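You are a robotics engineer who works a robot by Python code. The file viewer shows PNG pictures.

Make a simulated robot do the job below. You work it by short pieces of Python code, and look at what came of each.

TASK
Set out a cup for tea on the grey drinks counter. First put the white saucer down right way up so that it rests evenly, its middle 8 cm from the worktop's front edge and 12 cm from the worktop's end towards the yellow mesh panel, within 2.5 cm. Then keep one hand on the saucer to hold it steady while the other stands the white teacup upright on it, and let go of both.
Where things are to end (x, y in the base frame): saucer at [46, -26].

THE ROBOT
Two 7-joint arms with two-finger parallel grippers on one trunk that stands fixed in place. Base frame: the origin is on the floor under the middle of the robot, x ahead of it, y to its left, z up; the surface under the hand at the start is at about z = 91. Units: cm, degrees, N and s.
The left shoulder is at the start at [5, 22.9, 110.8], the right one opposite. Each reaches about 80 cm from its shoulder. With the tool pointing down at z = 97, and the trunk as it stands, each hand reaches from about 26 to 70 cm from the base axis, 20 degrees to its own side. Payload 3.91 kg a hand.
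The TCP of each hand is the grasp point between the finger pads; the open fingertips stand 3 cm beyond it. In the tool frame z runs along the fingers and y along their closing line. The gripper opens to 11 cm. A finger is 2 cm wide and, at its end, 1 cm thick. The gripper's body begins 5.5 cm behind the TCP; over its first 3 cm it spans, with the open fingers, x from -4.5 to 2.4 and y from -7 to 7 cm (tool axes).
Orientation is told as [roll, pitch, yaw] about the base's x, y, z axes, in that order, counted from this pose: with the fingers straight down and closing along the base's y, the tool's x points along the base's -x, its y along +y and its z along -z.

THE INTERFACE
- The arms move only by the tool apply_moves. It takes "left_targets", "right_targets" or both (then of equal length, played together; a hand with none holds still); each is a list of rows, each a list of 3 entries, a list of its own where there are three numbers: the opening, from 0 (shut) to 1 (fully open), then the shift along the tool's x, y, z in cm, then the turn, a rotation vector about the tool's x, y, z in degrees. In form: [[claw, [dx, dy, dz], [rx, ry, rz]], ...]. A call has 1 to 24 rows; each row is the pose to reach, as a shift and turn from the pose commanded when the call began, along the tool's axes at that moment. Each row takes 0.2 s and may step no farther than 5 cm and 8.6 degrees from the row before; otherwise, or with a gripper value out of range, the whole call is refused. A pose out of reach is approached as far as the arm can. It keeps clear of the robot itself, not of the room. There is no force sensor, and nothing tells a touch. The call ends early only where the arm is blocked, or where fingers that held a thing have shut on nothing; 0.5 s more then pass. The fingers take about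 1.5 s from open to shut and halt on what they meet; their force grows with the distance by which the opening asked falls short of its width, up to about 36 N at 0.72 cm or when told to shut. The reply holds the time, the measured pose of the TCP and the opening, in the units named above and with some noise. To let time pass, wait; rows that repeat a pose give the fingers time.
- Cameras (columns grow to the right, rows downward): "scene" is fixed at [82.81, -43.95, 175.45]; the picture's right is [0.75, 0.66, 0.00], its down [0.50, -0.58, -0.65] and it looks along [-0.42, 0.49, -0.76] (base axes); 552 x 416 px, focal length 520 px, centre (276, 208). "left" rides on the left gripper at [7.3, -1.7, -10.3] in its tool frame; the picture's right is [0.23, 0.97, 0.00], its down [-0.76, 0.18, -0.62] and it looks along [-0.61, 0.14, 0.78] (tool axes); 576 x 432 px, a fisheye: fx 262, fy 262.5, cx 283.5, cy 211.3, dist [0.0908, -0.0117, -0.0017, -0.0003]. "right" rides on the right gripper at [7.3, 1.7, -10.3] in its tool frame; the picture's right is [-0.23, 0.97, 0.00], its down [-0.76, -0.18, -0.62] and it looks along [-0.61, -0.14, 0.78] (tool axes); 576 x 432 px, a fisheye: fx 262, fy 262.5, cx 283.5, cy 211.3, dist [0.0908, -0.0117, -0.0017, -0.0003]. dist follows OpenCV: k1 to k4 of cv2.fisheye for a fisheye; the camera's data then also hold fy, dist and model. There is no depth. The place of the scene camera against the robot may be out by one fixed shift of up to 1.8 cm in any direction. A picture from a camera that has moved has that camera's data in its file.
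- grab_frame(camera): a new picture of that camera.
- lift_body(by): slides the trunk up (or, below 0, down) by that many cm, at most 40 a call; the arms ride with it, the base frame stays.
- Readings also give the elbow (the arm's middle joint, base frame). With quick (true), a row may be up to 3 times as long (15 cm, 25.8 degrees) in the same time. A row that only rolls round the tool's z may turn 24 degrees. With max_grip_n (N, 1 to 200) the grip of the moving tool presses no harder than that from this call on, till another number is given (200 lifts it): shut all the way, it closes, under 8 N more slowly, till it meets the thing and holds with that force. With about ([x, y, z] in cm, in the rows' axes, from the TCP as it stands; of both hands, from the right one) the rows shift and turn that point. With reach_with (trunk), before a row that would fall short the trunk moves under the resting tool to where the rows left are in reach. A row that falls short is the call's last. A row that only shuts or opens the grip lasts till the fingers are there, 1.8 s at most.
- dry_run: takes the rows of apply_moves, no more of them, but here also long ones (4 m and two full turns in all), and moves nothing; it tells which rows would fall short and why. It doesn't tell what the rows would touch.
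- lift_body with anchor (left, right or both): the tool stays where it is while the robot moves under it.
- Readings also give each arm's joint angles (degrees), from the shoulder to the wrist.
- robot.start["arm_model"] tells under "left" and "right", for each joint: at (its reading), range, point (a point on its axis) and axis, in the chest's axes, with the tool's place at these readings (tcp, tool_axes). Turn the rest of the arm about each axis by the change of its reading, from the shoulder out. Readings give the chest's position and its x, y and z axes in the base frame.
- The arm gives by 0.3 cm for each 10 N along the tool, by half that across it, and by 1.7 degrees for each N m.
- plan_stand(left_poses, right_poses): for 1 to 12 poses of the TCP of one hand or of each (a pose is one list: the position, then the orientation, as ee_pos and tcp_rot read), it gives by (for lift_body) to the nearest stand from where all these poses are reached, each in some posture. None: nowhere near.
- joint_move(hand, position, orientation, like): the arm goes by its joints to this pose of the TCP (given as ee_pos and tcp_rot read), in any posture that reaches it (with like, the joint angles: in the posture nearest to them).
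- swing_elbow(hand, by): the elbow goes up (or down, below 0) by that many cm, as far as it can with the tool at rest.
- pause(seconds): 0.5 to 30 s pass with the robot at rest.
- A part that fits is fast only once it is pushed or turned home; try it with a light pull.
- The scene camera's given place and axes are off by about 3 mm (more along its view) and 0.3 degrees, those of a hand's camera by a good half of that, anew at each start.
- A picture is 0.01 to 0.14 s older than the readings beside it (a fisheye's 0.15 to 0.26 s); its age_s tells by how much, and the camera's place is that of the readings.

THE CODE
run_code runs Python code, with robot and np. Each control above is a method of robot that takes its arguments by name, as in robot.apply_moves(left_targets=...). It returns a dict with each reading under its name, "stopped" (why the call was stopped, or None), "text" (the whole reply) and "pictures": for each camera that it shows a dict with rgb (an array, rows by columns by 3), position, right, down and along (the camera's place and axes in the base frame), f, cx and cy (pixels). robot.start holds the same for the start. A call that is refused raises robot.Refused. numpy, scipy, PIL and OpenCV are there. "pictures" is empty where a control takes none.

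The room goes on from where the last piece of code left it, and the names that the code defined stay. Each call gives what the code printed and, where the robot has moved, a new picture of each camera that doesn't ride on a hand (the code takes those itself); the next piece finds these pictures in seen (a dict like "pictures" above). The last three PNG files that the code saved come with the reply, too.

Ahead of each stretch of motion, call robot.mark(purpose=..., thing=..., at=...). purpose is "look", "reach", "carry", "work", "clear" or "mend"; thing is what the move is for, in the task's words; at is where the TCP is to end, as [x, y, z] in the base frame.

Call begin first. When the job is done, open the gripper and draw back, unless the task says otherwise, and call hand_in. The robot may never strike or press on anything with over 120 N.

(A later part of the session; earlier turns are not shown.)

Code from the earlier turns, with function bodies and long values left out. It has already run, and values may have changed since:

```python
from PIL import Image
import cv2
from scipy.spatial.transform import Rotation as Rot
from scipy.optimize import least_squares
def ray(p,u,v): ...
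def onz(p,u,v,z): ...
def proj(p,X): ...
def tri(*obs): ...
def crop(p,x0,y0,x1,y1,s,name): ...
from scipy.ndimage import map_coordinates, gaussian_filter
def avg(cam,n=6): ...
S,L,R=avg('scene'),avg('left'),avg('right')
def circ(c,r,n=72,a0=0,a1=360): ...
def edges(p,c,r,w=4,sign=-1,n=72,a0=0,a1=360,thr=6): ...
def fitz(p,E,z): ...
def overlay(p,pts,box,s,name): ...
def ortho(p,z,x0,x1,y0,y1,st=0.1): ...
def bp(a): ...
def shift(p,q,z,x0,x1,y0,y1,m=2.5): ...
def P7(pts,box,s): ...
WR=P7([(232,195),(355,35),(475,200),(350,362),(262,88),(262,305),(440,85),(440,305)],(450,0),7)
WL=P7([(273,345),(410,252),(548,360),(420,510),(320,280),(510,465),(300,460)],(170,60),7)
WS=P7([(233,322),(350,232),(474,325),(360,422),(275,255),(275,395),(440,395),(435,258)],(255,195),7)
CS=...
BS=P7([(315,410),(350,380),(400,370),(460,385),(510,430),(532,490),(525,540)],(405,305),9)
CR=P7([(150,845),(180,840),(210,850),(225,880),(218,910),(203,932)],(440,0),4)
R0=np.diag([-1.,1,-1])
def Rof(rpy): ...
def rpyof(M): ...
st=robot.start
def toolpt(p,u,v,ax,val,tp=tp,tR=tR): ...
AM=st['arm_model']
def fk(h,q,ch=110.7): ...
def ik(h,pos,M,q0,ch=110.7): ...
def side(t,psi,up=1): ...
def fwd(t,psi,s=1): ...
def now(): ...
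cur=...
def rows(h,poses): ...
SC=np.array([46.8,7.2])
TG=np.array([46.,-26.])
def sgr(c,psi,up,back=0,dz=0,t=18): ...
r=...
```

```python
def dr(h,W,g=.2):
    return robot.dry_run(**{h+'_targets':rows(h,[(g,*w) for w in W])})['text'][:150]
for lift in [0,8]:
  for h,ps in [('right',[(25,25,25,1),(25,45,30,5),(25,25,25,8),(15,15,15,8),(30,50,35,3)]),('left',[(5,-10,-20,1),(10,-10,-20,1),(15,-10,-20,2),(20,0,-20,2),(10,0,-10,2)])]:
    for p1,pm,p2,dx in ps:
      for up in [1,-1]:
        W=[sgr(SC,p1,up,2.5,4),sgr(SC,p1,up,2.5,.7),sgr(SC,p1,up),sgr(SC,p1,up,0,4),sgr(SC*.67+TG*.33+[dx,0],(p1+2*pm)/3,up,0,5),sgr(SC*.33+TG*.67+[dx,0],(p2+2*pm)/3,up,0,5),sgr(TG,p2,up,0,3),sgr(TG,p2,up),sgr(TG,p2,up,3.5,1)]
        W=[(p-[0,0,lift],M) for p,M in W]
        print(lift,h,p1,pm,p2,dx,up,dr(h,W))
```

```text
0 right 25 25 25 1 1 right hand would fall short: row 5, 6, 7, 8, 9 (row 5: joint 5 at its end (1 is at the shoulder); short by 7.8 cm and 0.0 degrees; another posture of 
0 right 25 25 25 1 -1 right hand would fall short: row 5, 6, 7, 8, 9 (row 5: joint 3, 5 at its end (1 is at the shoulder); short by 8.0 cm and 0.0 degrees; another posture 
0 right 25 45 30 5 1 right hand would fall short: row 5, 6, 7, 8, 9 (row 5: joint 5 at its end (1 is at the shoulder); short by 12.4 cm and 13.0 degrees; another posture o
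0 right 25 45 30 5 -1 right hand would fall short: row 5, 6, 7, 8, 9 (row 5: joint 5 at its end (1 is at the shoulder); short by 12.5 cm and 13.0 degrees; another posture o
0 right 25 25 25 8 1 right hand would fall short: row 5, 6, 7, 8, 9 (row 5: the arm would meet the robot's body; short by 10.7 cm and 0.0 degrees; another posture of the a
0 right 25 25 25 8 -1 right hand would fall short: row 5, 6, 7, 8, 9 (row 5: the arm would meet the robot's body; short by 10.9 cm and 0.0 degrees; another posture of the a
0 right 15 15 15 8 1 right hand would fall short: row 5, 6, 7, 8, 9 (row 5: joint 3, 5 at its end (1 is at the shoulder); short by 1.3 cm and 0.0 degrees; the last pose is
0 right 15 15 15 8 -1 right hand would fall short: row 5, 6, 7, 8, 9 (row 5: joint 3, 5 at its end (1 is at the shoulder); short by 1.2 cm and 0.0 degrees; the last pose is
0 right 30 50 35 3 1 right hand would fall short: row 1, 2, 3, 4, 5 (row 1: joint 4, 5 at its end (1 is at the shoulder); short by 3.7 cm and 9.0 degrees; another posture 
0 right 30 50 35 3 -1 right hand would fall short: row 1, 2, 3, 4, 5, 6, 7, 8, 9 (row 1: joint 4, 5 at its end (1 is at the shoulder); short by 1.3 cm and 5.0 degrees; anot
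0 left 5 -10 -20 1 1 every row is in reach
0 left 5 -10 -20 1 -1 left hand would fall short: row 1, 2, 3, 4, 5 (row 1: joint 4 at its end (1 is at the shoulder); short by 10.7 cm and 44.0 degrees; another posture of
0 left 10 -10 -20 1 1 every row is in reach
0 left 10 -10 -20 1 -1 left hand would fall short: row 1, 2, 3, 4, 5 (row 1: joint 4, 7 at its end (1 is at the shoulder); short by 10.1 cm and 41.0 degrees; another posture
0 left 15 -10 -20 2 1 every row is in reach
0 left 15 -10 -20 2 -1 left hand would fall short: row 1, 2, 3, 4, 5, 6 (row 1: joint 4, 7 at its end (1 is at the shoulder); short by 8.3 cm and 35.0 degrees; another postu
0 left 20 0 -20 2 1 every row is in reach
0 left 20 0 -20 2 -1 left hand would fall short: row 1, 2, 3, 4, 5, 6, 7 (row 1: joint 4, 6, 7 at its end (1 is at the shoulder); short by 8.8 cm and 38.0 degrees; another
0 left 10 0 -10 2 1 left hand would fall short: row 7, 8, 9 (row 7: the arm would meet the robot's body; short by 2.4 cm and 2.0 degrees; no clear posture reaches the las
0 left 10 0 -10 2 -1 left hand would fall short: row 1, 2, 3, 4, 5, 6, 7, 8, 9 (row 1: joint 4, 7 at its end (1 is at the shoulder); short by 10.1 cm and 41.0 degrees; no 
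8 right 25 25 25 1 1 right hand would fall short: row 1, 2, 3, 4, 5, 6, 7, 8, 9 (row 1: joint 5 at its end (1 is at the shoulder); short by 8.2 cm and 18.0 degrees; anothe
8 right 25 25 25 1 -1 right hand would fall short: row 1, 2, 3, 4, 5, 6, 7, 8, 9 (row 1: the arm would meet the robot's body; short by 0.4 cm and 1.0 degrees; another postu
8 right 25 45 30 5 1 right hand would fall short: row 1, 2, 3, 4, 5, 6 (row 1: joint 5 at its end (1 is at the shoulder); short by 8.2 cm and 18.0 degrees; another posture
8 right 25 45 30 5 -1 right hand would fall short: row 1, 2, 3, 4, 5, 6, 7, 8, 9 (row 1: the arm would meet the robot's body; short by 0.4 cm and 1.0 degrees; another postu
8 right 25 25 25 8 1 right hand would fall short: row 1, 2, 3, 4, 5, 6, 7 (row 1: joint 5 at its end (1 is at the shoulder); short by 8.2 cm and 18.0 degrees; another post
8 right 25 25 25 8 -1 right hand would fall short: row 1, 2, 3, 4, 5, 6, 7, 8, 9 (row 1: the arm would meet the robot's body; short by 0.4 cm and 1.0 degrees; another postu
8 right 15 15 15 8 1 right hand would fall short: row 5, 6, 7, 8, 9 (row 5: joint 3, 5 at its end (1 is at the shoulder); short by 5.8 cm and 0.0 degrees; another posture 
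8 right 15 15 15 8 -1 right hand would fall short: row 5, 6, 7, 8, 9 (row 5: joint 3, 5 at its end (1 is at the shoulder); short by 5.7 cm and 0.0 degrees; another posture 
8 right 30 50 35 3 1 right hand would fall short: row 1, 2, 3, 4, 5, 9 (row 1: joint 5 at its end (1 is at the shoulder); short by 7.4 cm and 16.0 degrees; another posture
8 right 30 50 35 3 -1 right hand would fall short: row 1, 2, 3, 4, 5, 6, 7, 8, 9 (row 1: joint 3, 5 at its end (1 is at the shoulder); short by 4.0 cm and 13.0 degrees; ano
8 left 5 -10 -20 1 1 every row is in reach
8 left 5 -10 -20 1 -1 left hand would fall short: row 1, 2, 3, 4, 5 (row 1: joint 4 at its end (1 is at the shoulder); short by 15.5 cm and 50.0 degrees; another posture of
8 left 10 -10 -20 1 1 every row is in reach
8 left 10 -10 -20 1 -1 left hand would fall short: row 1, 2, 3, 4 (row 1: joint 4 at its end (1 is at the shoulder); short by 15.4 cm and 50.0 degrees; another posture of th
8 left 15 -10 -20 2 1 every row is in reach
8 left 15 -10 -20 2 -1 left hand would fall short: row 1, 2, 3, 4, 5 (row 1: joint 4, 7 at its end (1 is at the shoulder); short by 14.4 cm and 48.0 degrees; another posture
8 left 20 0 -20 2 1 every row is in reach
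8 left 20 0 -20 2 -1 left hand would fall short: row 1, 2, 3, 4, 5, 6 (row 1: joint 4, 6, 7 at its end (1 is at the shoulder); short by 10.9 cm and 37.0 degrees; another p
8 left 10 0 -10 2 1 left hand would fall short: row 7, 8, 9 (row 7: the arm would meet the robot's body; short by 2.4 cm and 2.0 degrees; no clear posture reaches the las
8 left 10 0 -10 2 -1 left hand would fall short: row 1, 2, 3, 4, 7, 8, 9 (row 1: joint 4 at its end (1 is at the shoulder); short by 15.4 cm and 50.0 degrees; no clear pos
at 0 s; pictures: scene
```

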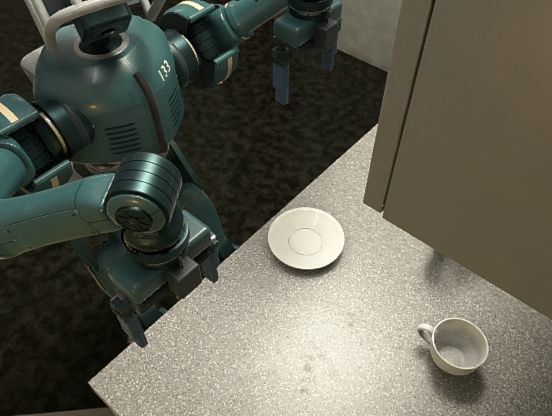

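```python
from scipy.interpolate import PchipInterpolator
from scipy.spatial.transform import RotationSpline
grip={'left':1.0,'right':1.0}
def path(h,W,n,ts=None):
    # W: list of (g,pos,M); smooth path from the commanded pose
    p0,M0=cur[h]; G=[grip[h]]+[w[0] for w in W]; Pp=np.array([p0]+[w[1] for w in W],float)
    V=np.array([np.zeros(3)]+[Rot.from_matrix(M0.T@w[2]).as_rotvec() for w in W])
    if ts is None:
        d=np.maximum(np.linalg.norm(np.diff(Pp,axis=0),axis=1),np.degrees(np.linalg.norm(np.diff(V,axis=0),axis=1))/3)+1e-3
        ts=np.r_[0,np.cumsum(d)]/d.sum()
    s=np.arange(1,n+1)/n; s=0.25*s+0.75*(3*s**2-2*s**3)
    f=PchipInterpolator(ts,np.c_[G,Pp,V])(s)
    return [(float(np.clip(a[0],0,1)),a[1:4],M0@Rot.from_rotvec(a[4:]).as_matrix()) for a in f]
def steps(h,T):
    Q=[(0,)+tuple(cur[h])]+T
    return max(np.linalg.norm(a[1]-b[1]) for a,b in zip(Q,Q[1:])),max(np.degrees(Rot.from_matrix(a[2].T@b[2]).magnitude()) for a,b in zip(Q,Q[1:]))
def go(T,**kw):
    a={h+'_targets':rows(h,t) for h,t in T.items()}
    d=robot.dry_run(**a)['text']
    if 'every row is in reach' not in d: print('NOT MOVED',d); return None
    r=robot.apply_moves(**a,**kw)
    for h,t in T.items():
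        grip[h]=t[-1][0]
        if r['stopped']: cur[h]=(np.array(r[h+'_ee_pos']),Rof(r[h+'_tcp_rot']))
        else: cur[h]=(np.array(t[-1][1]),t[-1][2])
        print(h,'cmd',cur[h][0],rpyof(cur[h][1]),'meas',r[h+'_ee_pos'],r[h+'_tcp_rot'],'w',r[h+'_grip_width'],'q',r[h+'_joint angles'],'elbow',r[h+'_elbow'])
    print('stopped',r['stopped'],'clock',r['clock'])
    return r
pre=sgr(SC,10,1,4,1.3)
T=path('left',[(.2,pre[0]+[0,0.8,4.5],side(22,10)),(.18,*pre)],21,ts=[0,.88,1])
print(steps('left',T))
for g,p,M in T[-8:]: print(round(g,2),p,p+3*M[:,2]-(g*5.5+1)*M[:,1])
if steps('left',T)[1]<8.5:
    robot.mark(purpose='reach',thing='white saucer',at=sgr(SC,10,1)[0].tolist())
    r=go({'left':T})
    L1=avg('left');crop(L1,0,0,576,432,2,'a.png')
```

```text
(np.float64(2.0906235073070696), np.float64(8.760398493025358))
0.26 [ 34.55   7.08 104.08] [ 35.99   7.29 100.51]
0.23 [ 34.46   6.6  102.21] [36.11  6.88 98.84]
0.21 [ 34.41   6.18 100.45] [36.24  6.5  97.25]
0.2 [34.39  5.8  98.86] [36.36  6.15 95.79]
0.19 [34.39  5.51 97.38] [36.46  5.87 94.42]
0.18 [34.39  5.28 96.07] [36.52  5.66 93.18]
0.18 [34.39  5.12 95.05] [36.57  5.5  92.21]
0.18 [34.39  5.01 94.4 ] [36.6   5.4  91.58]
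at 0 s; pictures: none, as the robot has not moved
```

```python
T=path('left',[(.2,pre[0]+[0,0.8,4.5],side(22,10)),(.18,*pre)],23,ts=[0,.88,1])
print(steps('left',T))
robot.mark(purpose='reach',thing='white saucer',at=sgr(SC,10,1)[0].tolist())
r=go({'left':T})
L1=avg('left');crop(L1,0,0,576,432,2,'a.png')
```

```text
(np.float64(1.9085053902999978), np.float64(7.996485321723202))
NOT MOVED left hand would fall short: row 18, 19, 20, 21, 22, 23 (row 18: the arm would meet the robot's body; short by 1.1 cm and 2.0 degrees; another posture of the arm reaches the last pose; with reach_with the robot looks for a place from which the rows are in reach)
at 0 s; pictures: scene, a.png
```

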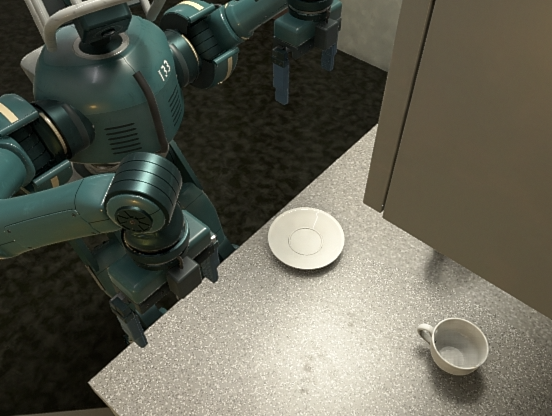

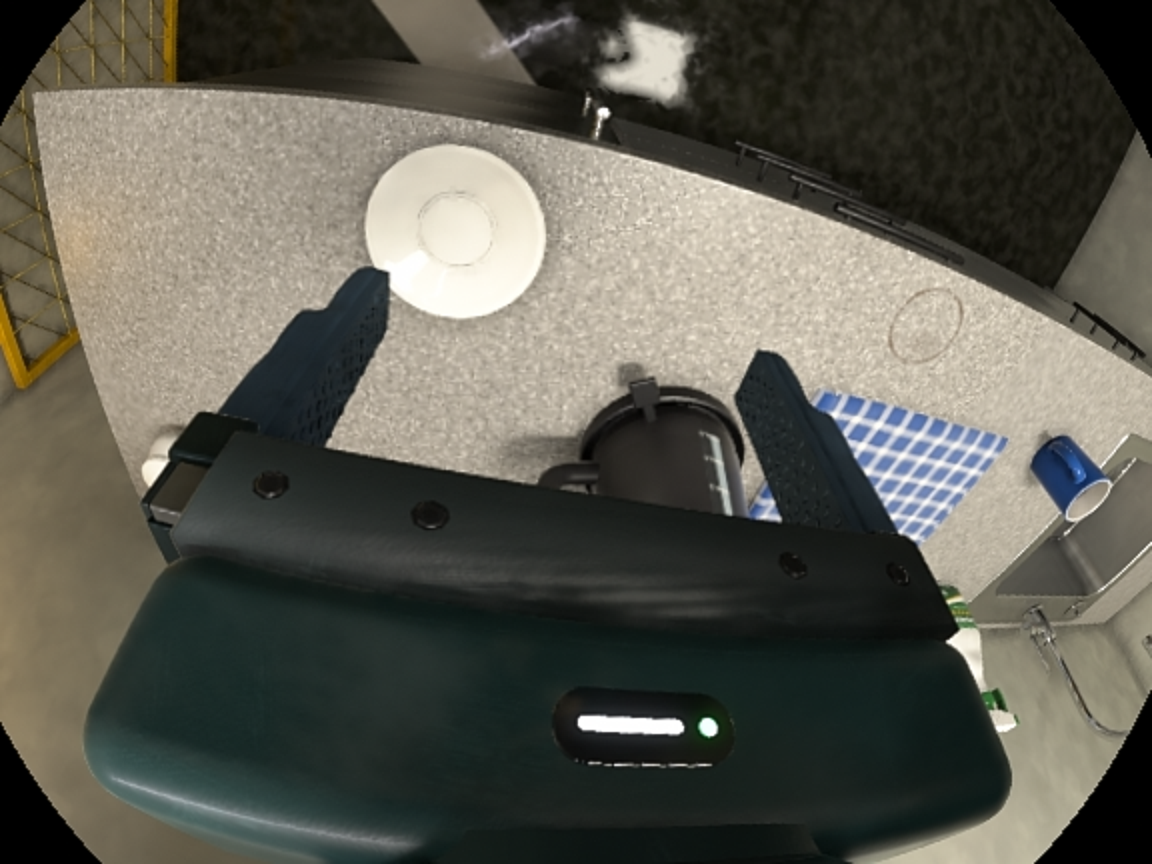

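```python
for psi in [0,5,10,15,20]:
    for back in [2.2,2.6,3.2]:
        pre=sgr(SC,psi,1,back,back*.325)
        T=path('left',[(.2,pre[0]+[0,0.8,4.5],side(25,psi)),(.18,*pre)],22,ts=[0,.85,1])
        print(psi,back,np.round(steps('left',T),1),robot.dry_run(left_targets=rows('left',T))['text'][:140])
```

```text
0 2.2 [1.9 9. ] left hand would fall short: row 14, 15, 16, 17, 18, 19, 20, 21, 22 (row 14: joint 4 at its end (1 is at the shoulder); short by 1.7 cm and 5
0 2.6 [1.9 9. ] left hand would fall short: row 14, 15, 16, 17, 18, 19, 20, 21, 22 (row 14: joint 4 at its end (1 is at the shoulder); short by 1.9 cm and 5
0 3.2 [1.9 9. ] left hand would fall short: row 13, 14, 15, 16, 17, 18, 19, 20, 21, 22 (row 13: joint 4 at its end (1 is at the shoulder); short by 0.6 cm a
5 2.2 [1.9 8.6] left hand would fall short: row 16 (row 16: joint 4 at its end (1 is at the shoulder); short by 0.8 cm and 2.0 degrees; another posture of t
5 2.6 [1.9 8.6] left hand would fall short: row 15, 16, 17 (row 15: joint 4 at its end (1 is at the shoulder); short by 0.8 cm and 2.0 degrees; another post
5 3.2 [1.9 8.6] left hand would fall short: row 15, 16, 17, 18, 19 (row 15: joint 4 at its end (1 is at the shoulder); short by 1.6 cm and 4.0 degrees; anot
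10 2.2 [2.  8.3] every row is in reach
10 2.6 [2.  8.3] every row is in reach
10 3.2 [2.  8.3] every row is in reach
15 2.2 [2.  7.9] every row is in reach
15 2.6 [2.  7.9] every row is in reach
15 3.2 [2.  7.9] every row is in reach
20 2.2 [2.  7.6] every row is in reach
20 2.6 [2.  7.6] every row is in reach
20 3.2 [2.  7.6] every row is in reach
at 0 s; pictures: scene
```

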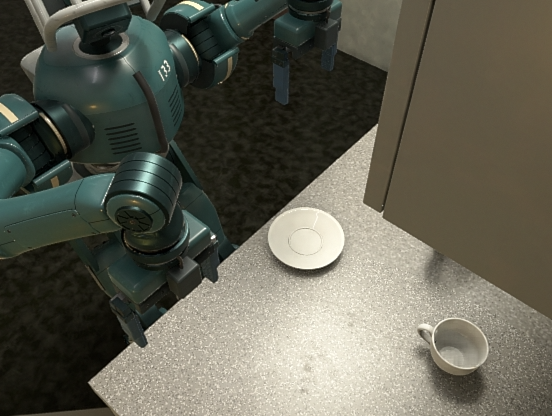

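```python
psi=15;back=2.8
pre=sgr(SC,psi,1,back,back*.325)
T=path('left',[(.2,pre[0]+[0,0.8,4.5],side(25,psi)),(.18,*pre)],21,ts=[0,.85,1])
print(steps('left',T))
robot.mark(purpose='reach',thing='white saucer',at=sgr(SC,psi,1)[0].tolist())
r=go({'left':T})
L1=avg('left');crop(L1,0,0,576,432,2,'a.png').rotate(90,expand=True).save('a.png')
R1=avg('right');crop(R1,0,0,576,432,2,'b.png')
```

```text
(np.float64(2.0681038754257814), np.float64(8.296733420110632))
left cmd [35.79  4.25 94.01] [ 72.   0. -75.] meas [35.92, 4.3, 93.91] [72.2, 0.1, -74.8] w 1.95 q [121.2, -19.0, -129.2, 130.6, 60.9, -103.7, 76.9] elbow [30.13, 11.38, 124.55]
stopped None clock 4.7
at 5 s; pictures: scene, a.png, b.png
```

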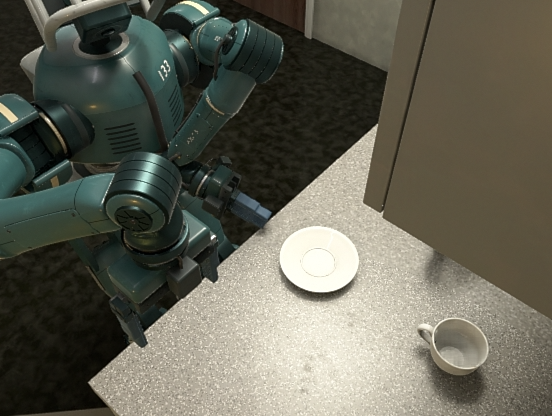

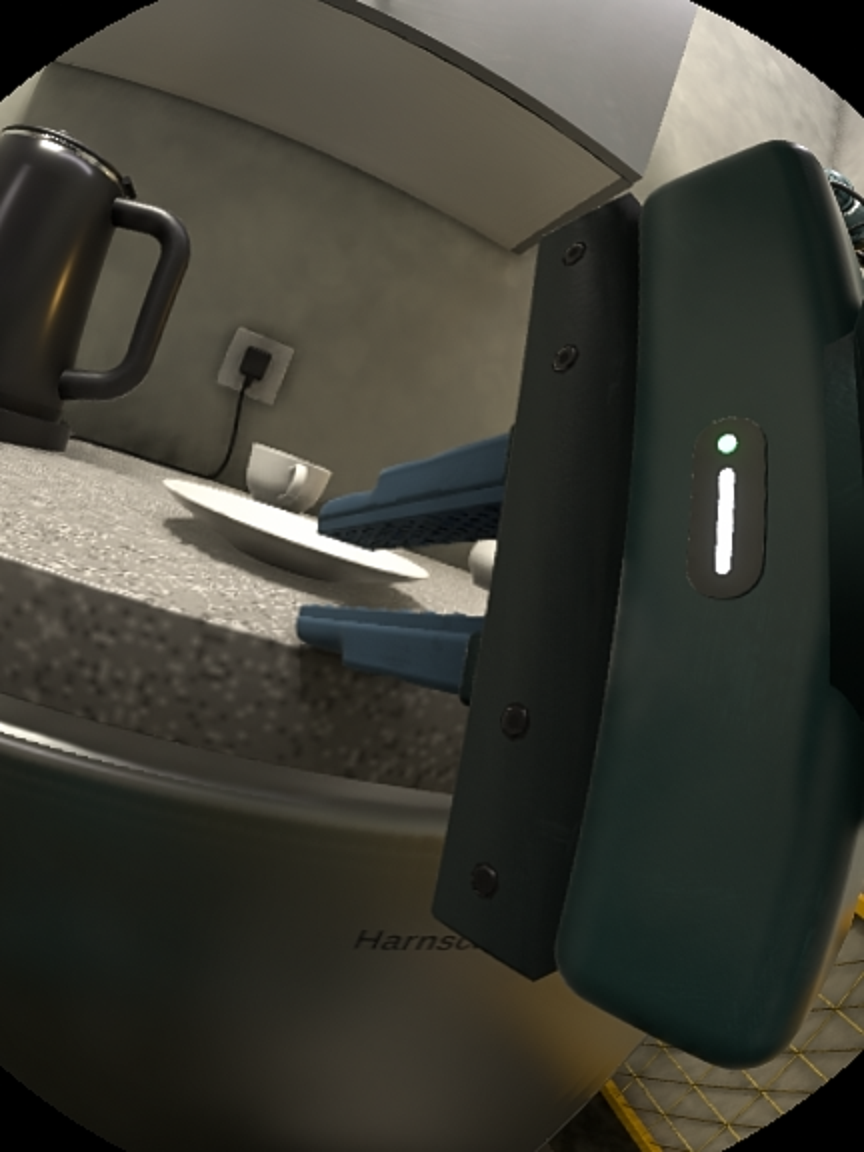

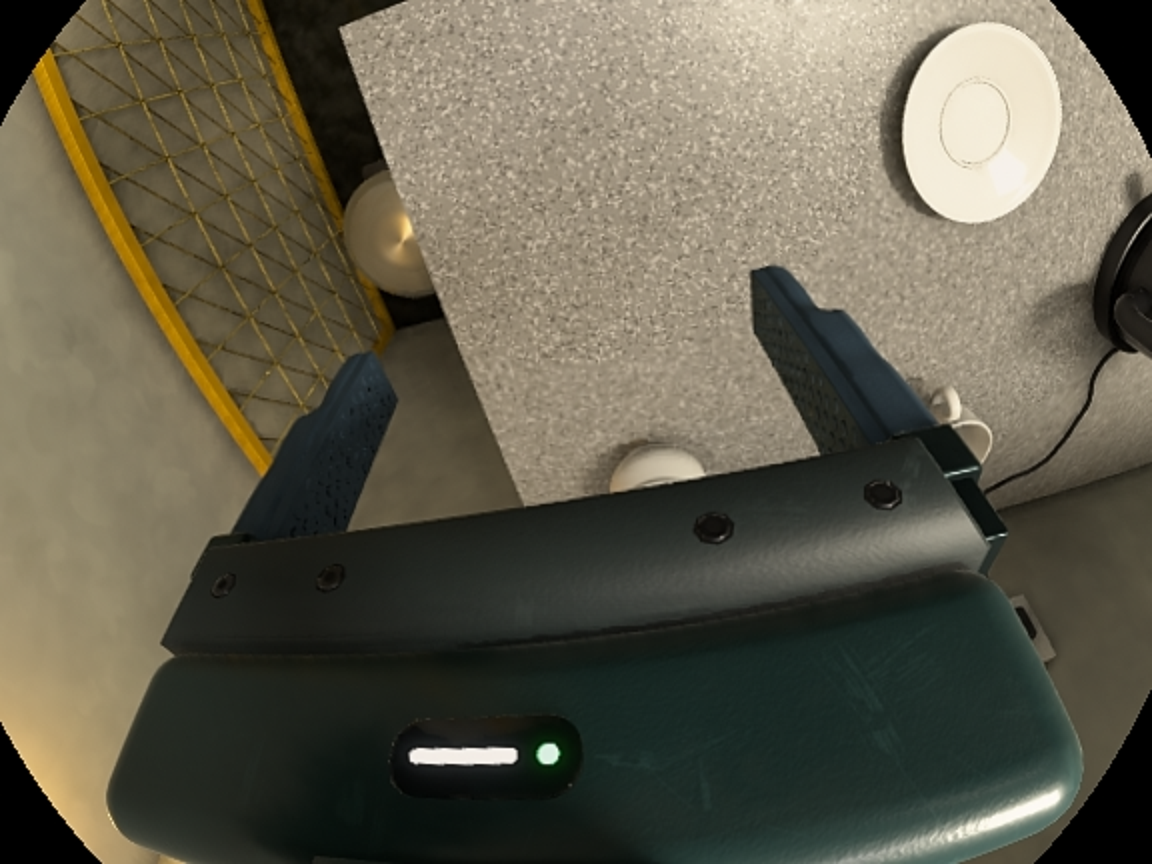

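```python
print(r['text'])
S1=avg('scene')
c=onz(R1,491,61,92.8);print(c)
ER1=edges(R1,c,7.5,5);print(fitz(R1,ER1,92.8))
ES1=edges(S1,c-[.6,.25,0],7.6,4);print(fitz(S1,ES1,92.8))
c=fitz(R1,ER1,92.8)[0]
pts=[(proj(L1,circ([c[0],c[1],92.8],7.5)),(255,0,0)),(proj(L1,np.c_[np.full(40,37.9),np.linspace(-5,20,40),np.full(40,90.5)]),(0,255,0)),(proj(L1,circ([c[0],c[1],90.5],3.5)),(0,0,255)),(proj(L1,circ([81,4.2,96.7],4.45,24)),(255,0,0))]
overlay(L1,pts,(220,60,370,250),7,'a.png');Image.open('a.png').rotate(90,expand=True).save('a.png')
crop(L1,270,75,360,220,9,'b.png').rotate(90,expand=True).save('b.png')
crop(S1,150,130,380,310,5,'c.png')
for g,p,M in T[-10:]: print(round(g,2),p,p+3*M[:,2]-(g*5.5+1)*M[:,1])
```

```text
clock: 4.7
left_ee_pos: [35.92, 4.3, 93.91]
left_tcp_rot: [72.2, 0.1, -74.8]
left_grip_width: 1.95
left_joint angles: [121.2, -19.0, -129.2, 130.6, 60.9, -103.7, 76.9]
left_elbow: [30.13, 11.38, 124.55]
right_ee_pos: [51.28, -26.1, 117.87]
right_tcp_rot: [0.0, 0.0, 0.0]
right_grip_width: 10.97
right_joint angles: [119.2, 36.2, -89.7, 66.5, -74.3, 115.1, -146.1]
right_elbow: [28.07, -39.66, 123.66]
left joints allow a turn about the tool's z of: [10.0, -100.0]
trunk travel left (down, up): [-32.8, 17.5]
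chest position: [-0.01, -0.01, 110.71]
chest axes: [[1.0, 0.0, 0.0001], [0.0, 1.0, 0.0], [-0.0001, 0.0, 1.0]]
[51.47  4.3  92.8 ]
(array([51.78,  4.85,  7.55]), np.float64(0.024412696278501844))
(array([51.23,  4.63,  7.66]), np.float64(0.0293322672660703))
0.31 [ 36.09   7.08 106.02] [ 36.74   7.06 102.04]
0.27 [ 35.96   6.5  104.13] [ 36.95   6.68 100.37]
0.24 [ 35.87   5.99 102.32] [37.15  6.3  98.76]
0.22 [ 35.81   5.55 100.6 ] [37.33  5.94 97.23]
0.2 [35.79  5.16 99.01] [37.5   5.62 95.79]
0.19 [35.79  4.85 97.58] [37.65  5.35 94.49]
0.19 [35.79  4.62 96.33] [37.77  5.15 93.35]
0.18 [35.79  4.45 95.3 ] [37.85  5.   92.4 ]
0.18 [35.79  4.32 94.52] [37.91  4.89 91.67]
0.18 [35.79  4.25 94.01] [37.95  4.83 91.19]
at 5 s; pictures: a.png, b.png, c.png
```

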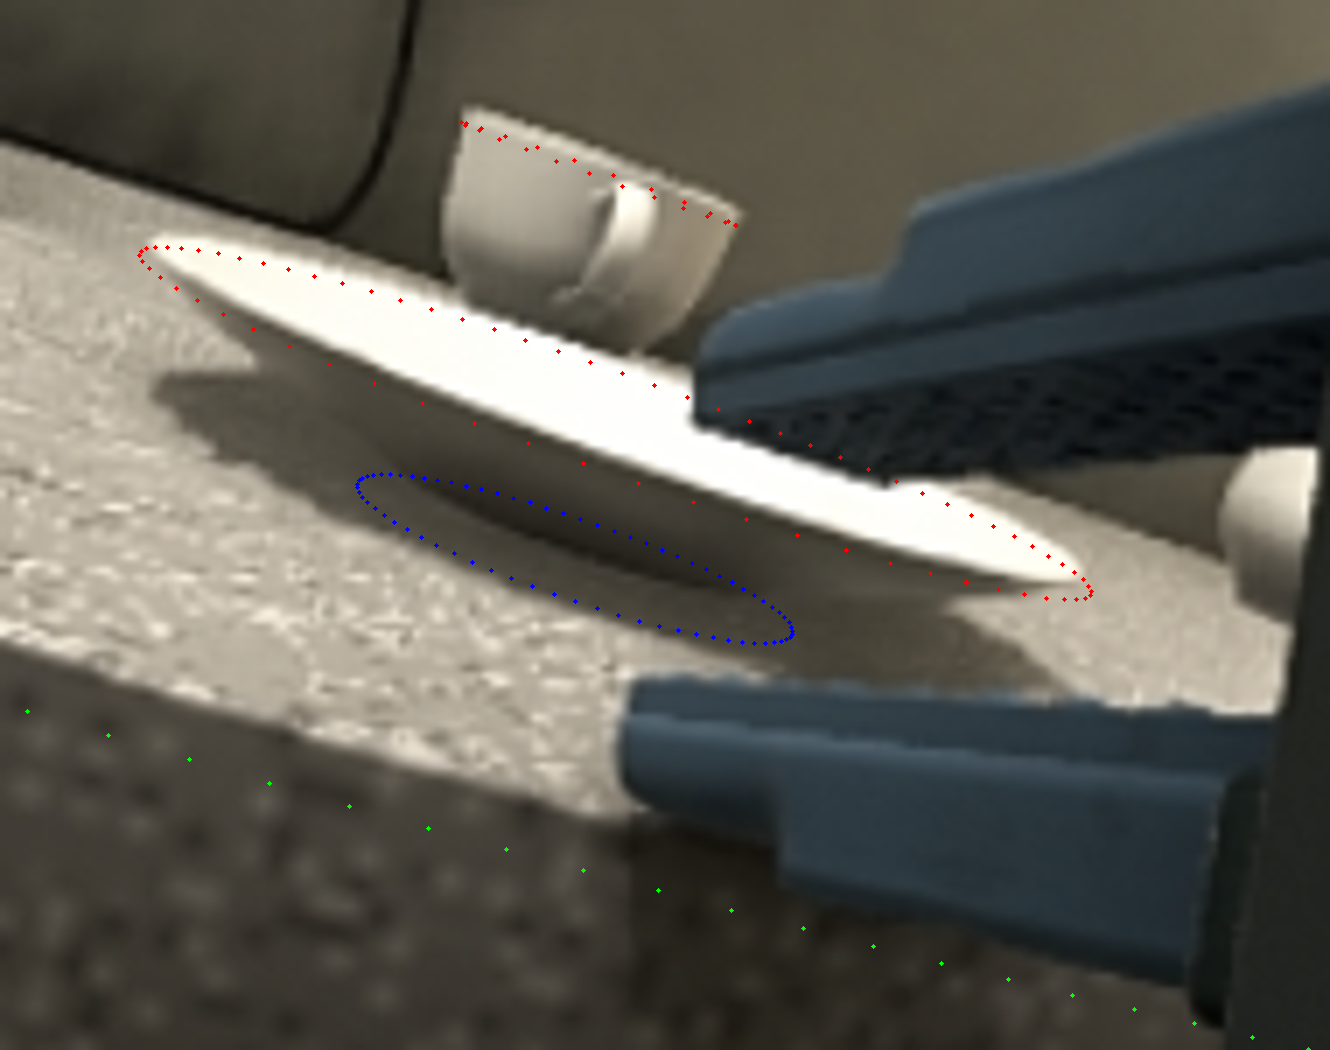

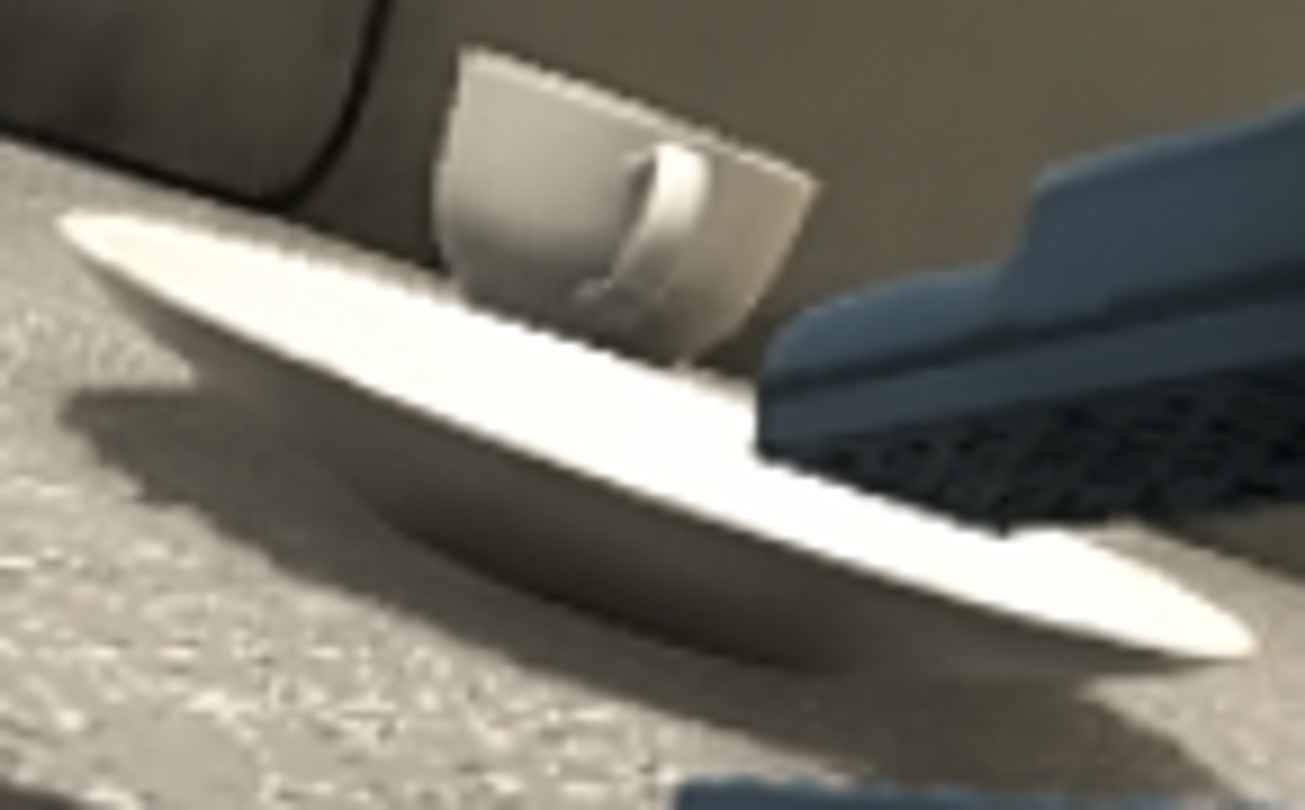

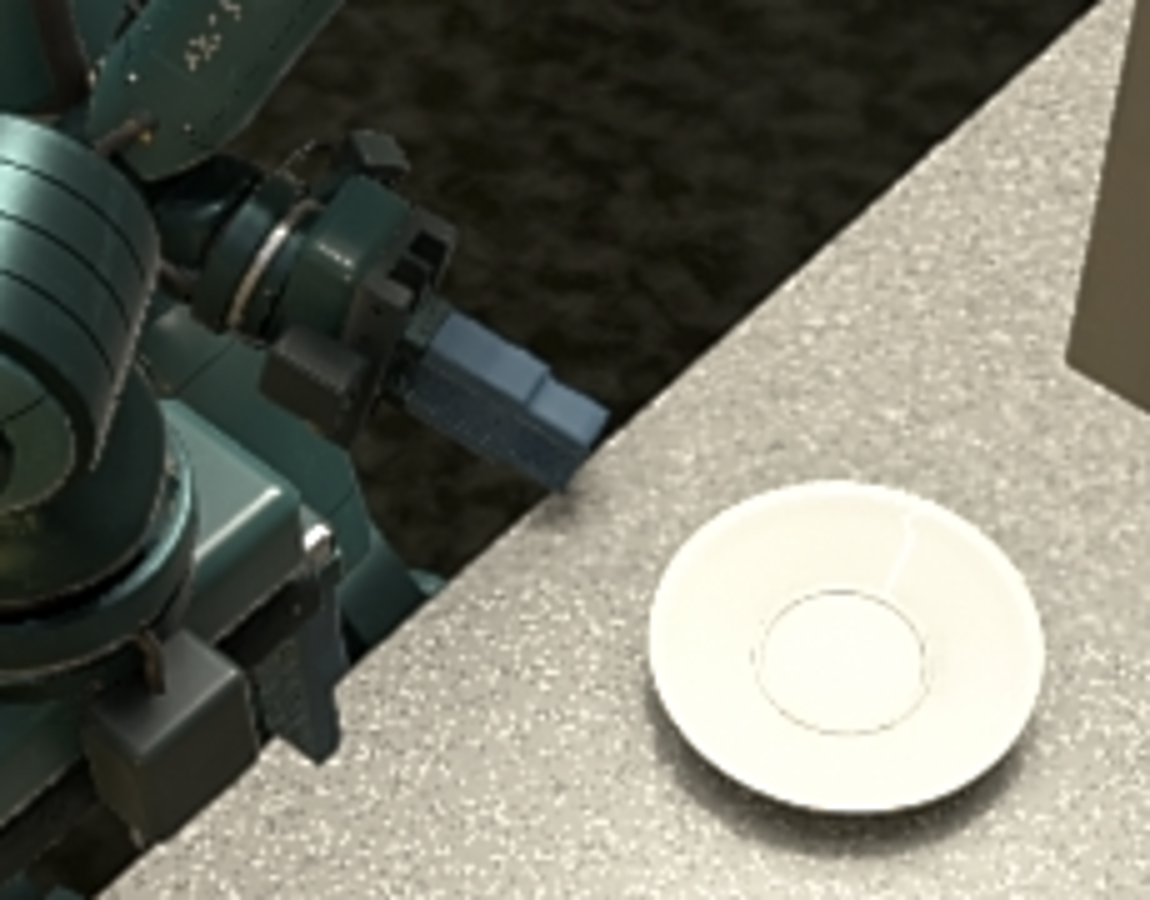

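```python
def unrot(pts,box,s):
    W=(box[2]-box[0])*s
    return np.array([((W-v)/s-.5+box[0],u/s-.5+box[1]) for u,v in pts])
box=(220,60,370,250)
E=unrot([(0,640),(150,690),(300,737),(450,778),(600,820)],box,7)
def onx(p,u,v,x):
    d=ray(p,u,v); return p['position']+d*(x-p['position'][0])/d[0]
print('cam',L1['position'])
print([onx(L1,u,v,37.9) for u,v in E])
print('edge from above',[onz(L,u,v,90.95) for u,v in [(100,47),(200,55.5),(296,71),(400,101)]],[onz(R,u,v,90.95) for u,v in [(169.5,13.5),(203,0.3)]])
box2=(270,75,360,220)
E=unrot([(57,220),(100,213),(200,222),(300,245),(400,274),(500,305),(600,338),(700,372),(1060,535),(1150,572),(1220,610),(1257,645),(1200,657),(1100,642),(1000,619),(900,594),(800,563),(700,528),(600,490),(500,450),(400,407),(300,360),(200,310),(110,265)],box2,9)
def f(q):
    uv=proj(L1,circ(q[:3],q[3],1500)); a=[np.min(np.linalg.norm(uv-e,axis=1)) for e in E]
    uv=proj(R1,circ(q[:3],q[3],1500)); b=[np.min(np.linalg.norm(uv-e,axis=1)) for e in ER1[::3]]
    return np.r_[a,b]
o=least_squares(f,[51.8,4.7,93.05,7.5],diff_step=1e-4);print(o.x,o.fun)
SC=o.x[:2].copy()
# underside silhouette: lowest height of each ray at each radius
U=unrot([(100,275),(150,330),(195,380),(380,515),(450,565),(550,612),(700,655),(830,672),(1070,684),(1150,672)],box2,9)
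for u,v in U:
    d=ray(L1,u,v);t=np.linspace(10,40,3000);X=L1['position']+t[:,None]*d;rho=np.hypot(*(X[:,:2]-SC).T)
    i=(X[:,2]-0.4*rho).argmax();print(round(rho[i],2),round(X[i,2],2),'foot r if on counter',round(np.hypot(*(onz(L1,u,v,90.95)[:2]-SC)),2))
tpL=np.array(st['left_ee_pos']);tRL=Rof(st['left_tcp_rot'])
for u,v in [(237,432),(913,537)]: print('rail',toolpt(L,u/2,v/2,2,-5.5,tpL,tRL),toolpt(L,u/2,v/2,0,2.2,tpL,tRL))
for u,v in [(180,560),(955,640),(85,745),(1010,780)]: print('body',toolpt(L,u/2,v/2,0,2.4,tpL,tRL))
tp1=np.array(r['left_ee_pos']);tR1=Rof(r['left_tcp_rot'])
for u,v in unrot([(630,680),(620,760),(640,800),(690,825),(778,835),(785,880),(1185,985),(692,425),(890,487),(700,340),(750,300)],box,7): print('finger',toolpt(L1,u,v,0,1.0,tp1,tR1))
print('cab',tri((S,383,217),(L1,(1152-178)/2,633/2)))
```

```text
cam [23.92  8.66 95.4 ]
[array([37.9 , 10.73, 90.97]), array([37.9 ,  9.54, 90.95]), array([37.9 ,  8.34, 90.93]), array([37.9 ,  7.14, 90.95]), array([37.9 ,  5.9 , 90.95])]
edge from above [array([ 38.2 , -16.51,  90.95]), array([38.04,  1.37, 90.95]), array([37.51, 16.45, 90.95]), array([37.26, 34.57, 90.95])] [array([ 37.7 , -38.13,  90.95]), array([ 37.68, -33.36,  90.95])]
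[51.75  4.73 92.98  7.53] [0.15 0.38 1.36 1.63 1.65 1.71 1.77 1.91 0.18 0.3  0.11 1.05 0.7  0.17
 0.67 1.23 1.38 1.29 1.07 0.8  0.42 0.14 0.62 0.44 0.45 0.31 0.27 0.36
 0.26 0.26 0.2  0.08 0.01 0.12 0.12 0.38 0.22 0.43 0.17 0.09 0.06 0.19
 0.39 0.25 0.3  0.14 0.02 0.31]
7.16 92.76 foot r if on counter 17.05
6.5 92.37 foot r if on counter 11.82
5.89 92.01 foot r if on counter 8.21
3.36 91.11 foot r if on counter 3.1
2.34 90.75 foot r if on counter 3.04
0.92 90.49 foot r if on counter 3.13
1.14 90.61 foot r if on counter 2.67
2.79 91.06 foot r if on counter 2.59
5.57 92.04 foot r if on counter 8.37
6.35 92.49 foot r if on counter 13.3
rail [ 2.46 -4.91 -5.5 ] [ 2.2  -5.08 -5.25]
rail [ 2.54  5.28 -5.5 ] [ 2.2   5.78 -5.16]
body [ 2.4  -4.67 -7.48]
body [ 2.4   5.25 -7.35]
body [ 2.4  -4.7  -9.58]
body [ 2.4   5.17 -9.48]
finger [ 1.   -0.96  3.14]
finger [ 1.   -1.61  3.03]
finger [ 1.   -1.88  2.53]
finger [ 1.   -1.99  1.64]
finger [ 1.   -1.92  0.37]
finger [ 1.   -2.21  0.17]
finger [ 1.   -2.25 -3.76]
finger [1.   1.17 3.02]
finger [ 1.    0.48 -0.17]
finger [1.   1.92 3.23]
finger [1.   2.17 2.48]
cab (array([ 71.41, -17.24, 142.13]), [np.float64(0.37), np.float64(0.37)])
at 5 s; pictures: none, as the robot has not moved
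```

```python
cur['left']=(tp1.copy(),tR1.copy())
def pinch(c,psi,rho,zl,w,t=24):
    M=side(t,psi); u=np.array([np.cos(np.radians(psi)),np.sin(np.radians(psi))])
    return np.r_[np.array(c)-rho*u,zl]-3*M[:,2]+w/2*M[:,1],M
for p1 in [3,8]:
  for p2 in [-20,-25,-30,-35,-40]:
    W=[pinch(SC,p1,8.5,92.3,1.7),pinch(SC,p1,5.9,92.03,1.35),pinch(SC,p1,5.9,95,1.35),pinch((SC+TG)/2,(p1+p2)/2,5.9,96,1.35),pinch(TG,p2,5.9,94.5,1.35),pinch(TG,p2,5.9,92.15,.3),pinch(TG,p2,8.7,93.2,.9)]
    print(p1,p2,dr('left',W))
    p,M=W[-2]; print('   body corners',[p+M@np.array(a) for a in [(2.5,-5.4,-5.5),(2.5,-5.4,-10),(8.5,-3,-9)]])
```

```text
3 -20 every row is in reach
   body corners [array([ 32.01, -18.25,  90.81]), array([ 28.14, -16.84,  92.64]), array([ 31.97, -11.85,  94.43])]
3 -25 every row is in reach
   body corners [array([ 32.74, -17.06,  90.81]), array([ 29.01, -15.32,  92.64]), array([ 33.26, -10.68,  94.43])]
3 -30 every row is in reach
   body corners [array([ 33.57, -15.93,  90.81]), array([ 30.01, -13.88,  92.64]), array([34.64, -9.63, 94.43])]
3 -35 every row is in reach
   body corners [array([ 34.49, -14.89,  90.81]), array([ 31.12, -12.53,  92.64]), array([36.11, -8.7 , 94.43])]
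3 -40 every row is in reach
   body corners [array([ 35.5 , -13.93,  90.81]), array([ 32.35, -11.29,  92.64]), array([37.66, -7.9 , 94.43])]
8 -20 every row is in reach
   body corners [array([ 32.01, -18.25,  90.81]), array([ 28.14, -16.84,  92.64]), array([ 31.97, -11.85,  94.43])]
8 -25 every row is in reach
   body corners [array([ 32.74, -17.06,  90.81]), array([ 29.01, -15.32,  92.64]), array([ 33.26, -10.68,  94.43])]
8 -30 every row is in reach
   body corners [array([ 33.57, -15.93,  90.81]), array([ 30.01, -13.88,  92.64]), array([34.64, -9.63, 94.43])]
8 -35 every row is in reach
   body corners [array([ 34.49, -14.89,  90.81]), array([ 31.12, -12.53,  92.64]), array([36.11, -8.7 , 94.43])]
8 -40 every row is in reach
   body corners [array([ 35.5 , -13.93,  90.81]), array([ 32.35, -11.29,  92.64]), array([37.66, -7.9 , 94.43])]
at 5 s; pictures: scene
```

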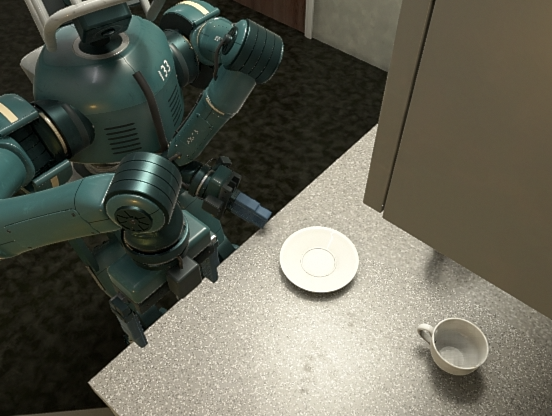

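```python
p1=3
W=[(1.8/11,*pinch(SC,p1+1,8.6,92.35,1.8)),(1.4/11,*pinch(SC,p1,5.95,92.07,1.4))]
T=path('left',W,12,ts=[0,.58,1]);print(steps('left',T))
print(np.array([p+3*M[:,2]-(g*5.5+1)*M[:,1] for g,p,M in T]))
robot.mark(purpose='reach',thing='white saucer',at=W[-1][1].tolist())
r=go({'left':T})
L2=avg('left');R2=avg('right')
crop(L2,220,40,380,290,5,'a.png').rotate(90,expand=True).save('a.png')
crop(R2,430,0,560,130,6,'b.png')
print(fitz(R2,edges(R2,[*SC,92.98],7.5,4),92.98),fitz(R1,ER1,92.98))
```

```text
(np.float64(0.8970035073347905), np.float64(2.6174373062843617))
[[38.41  4.8  91.14]
 [38.97  4.66 91.21]
 [39.68  4.5  91.28]
 [40.48  4.34 91.34]
 [41.34  4.21 91.39]
 [42.19  4.13 91.42]
 [43.    4.1  91.44]
 [43.74  4.13 91.42]
 [44.37  4.2  91.36]
 [44.86  4.28 91.28]
 [45.21  4.36 91.2 ]
 [45.4   4.4  91.16]]
left cmd [43.36  4.29 93.93] [ 66.   0. -87.] meas [43.29, 4.41, 93.94] [65.8, -0.2, -87.2] w 1.34 q [123.6, -3.9, -135.9, 128.7, 40.4, -84.2, 60.9] elbow [31.37, 19.63, 126.53]
stopped None clock 7.4
(array([51.74,  4.68,  7.52]), np.float64(0.03499830496578804)) (array([51.74,  4.7 ,  7.51]), np.float64(0.024298652862706938))
at 7 s; pictures: scene, a.png, b.png
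```

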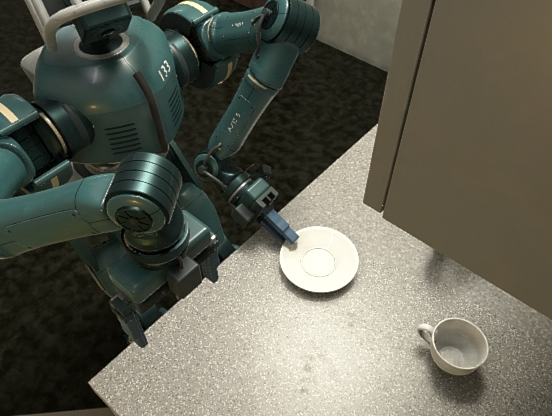

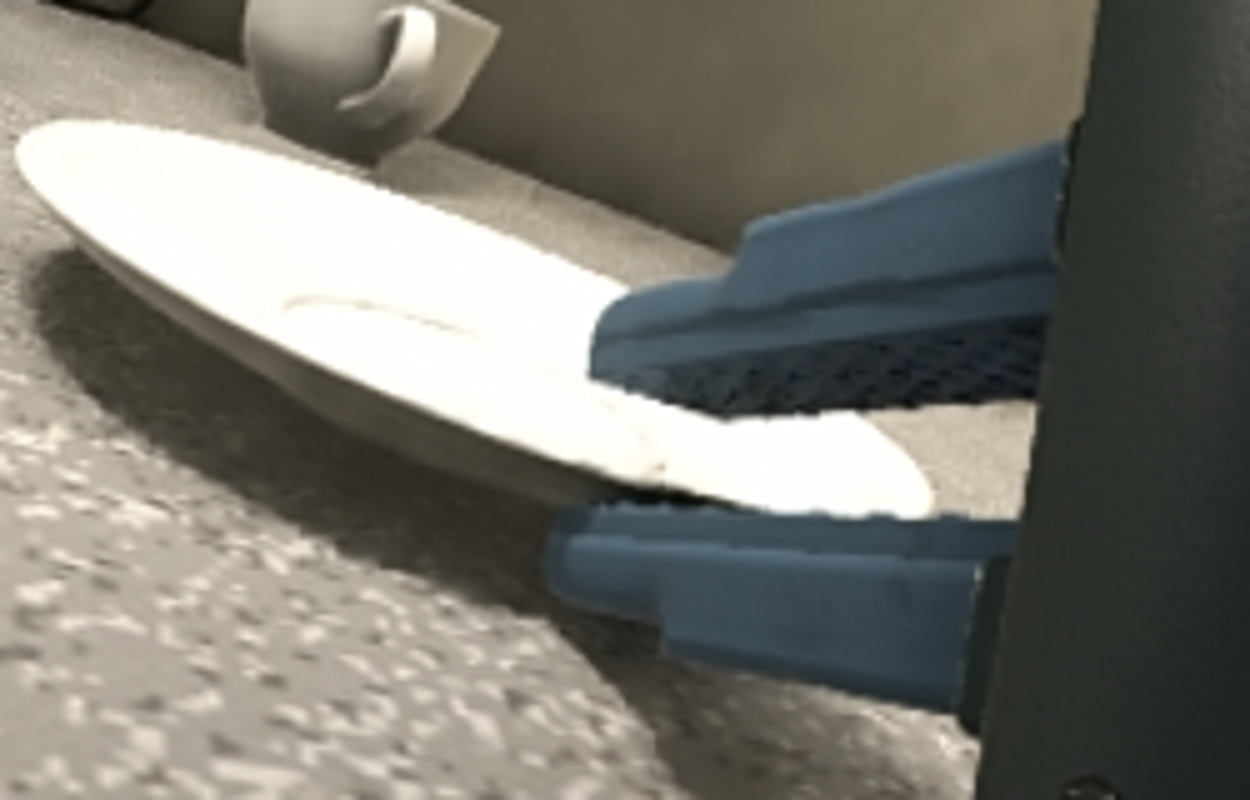

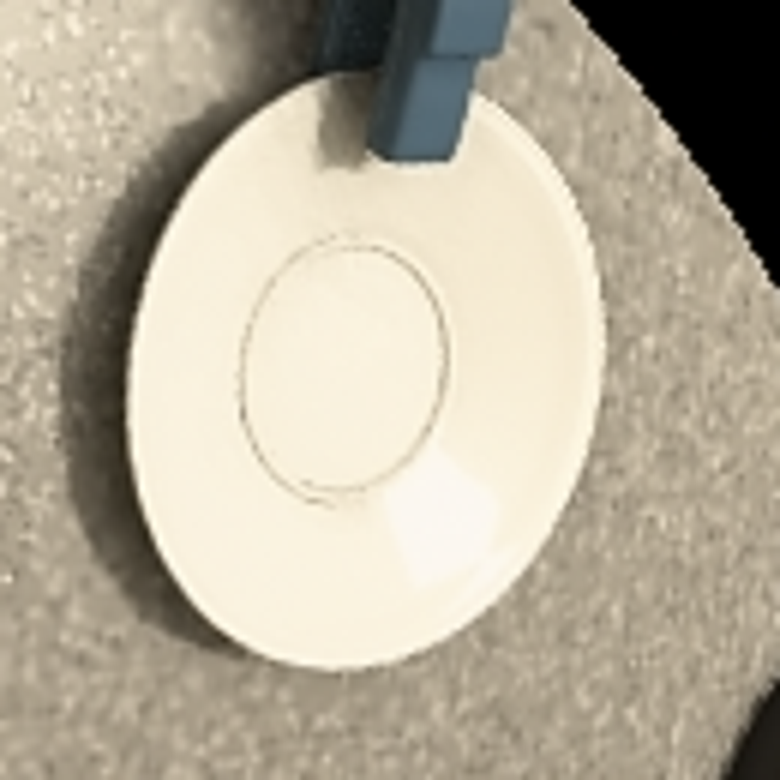

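```python
tp2=np.array(r['left_ee_pos']);tR2=Rof(r['left_tcp_rot']);S2=avg('scene')
r=go({'left':[(0,*cur['left'])]})
L3=avg('left');R3=avg('right');S3=avg('scene')
crop(L3,220,20,400,290,5,'a.png').rotate(90,expand=True).save('a.png')
crop(R3,430,0,560,130,6,'b.png')
print(fitz(R3,edges(R3,[*SC,93.3],7.5,5),92.98))
```

```text
left cmd [43.36  4.29 93.93] [ 66.   0. -87.] meas [43.29, 4.42, 93.92] [65.8, -0.2, -87.2] w 0.15 q [123.6, -3.9, -135.9, 128.7, 40.4, -84.2, 60.9] elbow [31.37, 19.63, 126.53]
stopped None clock 8.0
(array([51.84,  4.75,  7.52]), np.float64(0.08107576245419867))
at 8 s; pictures: scene, a.png, b.png
```

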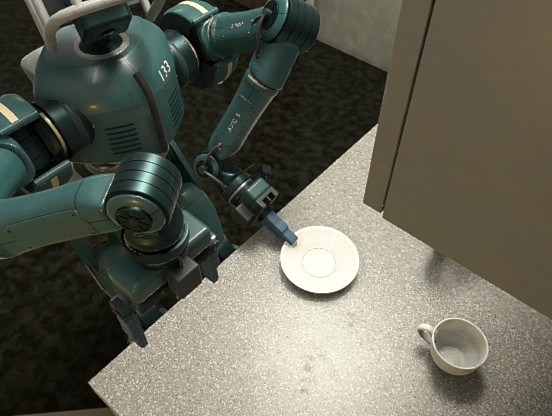

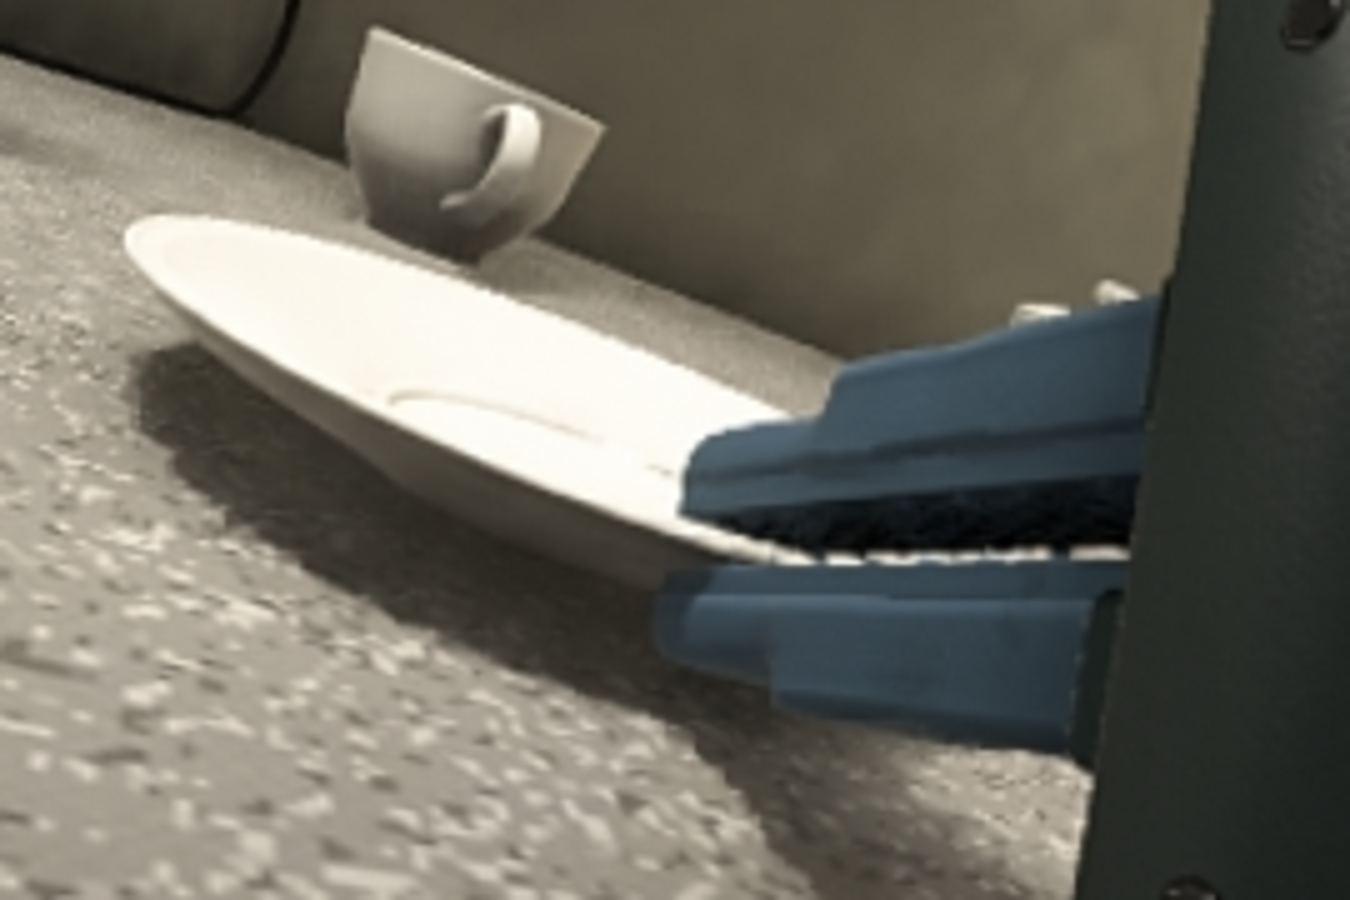

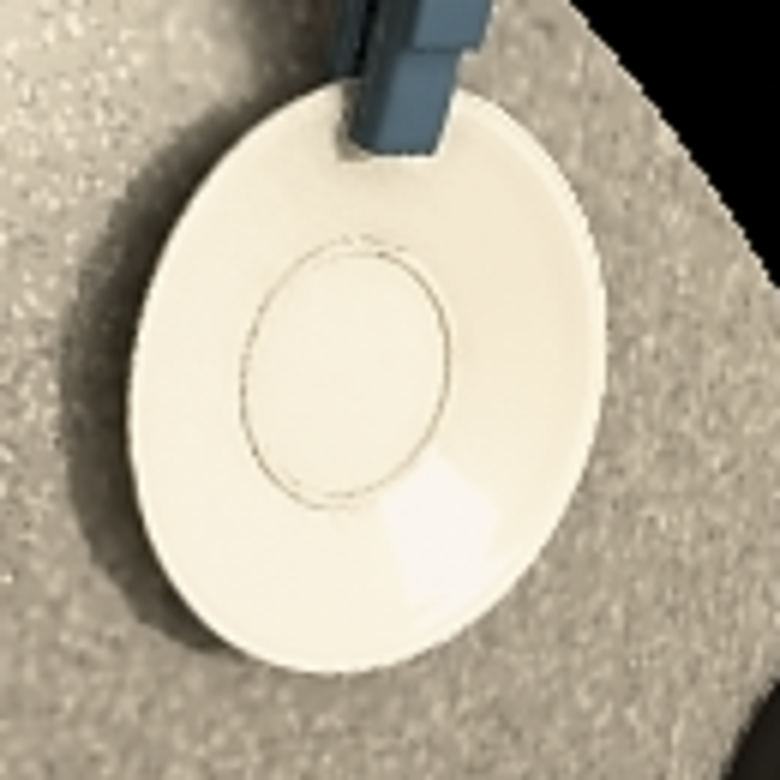

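```python
p2=-30
robot.mark(purpose='carry',thing='white saucer',at=pinch(TG,p2,6,92.2,.15)[0].tolist())
p,M=cur['left']
r=go({'left':path('left',[(0,p+[0,-0.3,2.2],M)],4)})
L4=avg('left');R4=avg('right');S4=avg('scene')
crop(L4,220,20,400,290,5,'a.png').rotate(90,expand=True).save('a.png')
crop(R4,430,0,560,130,6,'b.png')
```

```text
left cmd [43.36  3.99 96.13] [ 66.   0. -87.] meas [43.23, 3.95, 96.03] [65.5, -0.1, -87.2] w 0.15 q [126.7, -2.0, -133.1, 129.5, 43.2, -82.9, 57.9] elbow [30.61, 20.18, 128.3]
stopped None clock 9.2
at 9 s; pictures: scene, a.png, b.png
```

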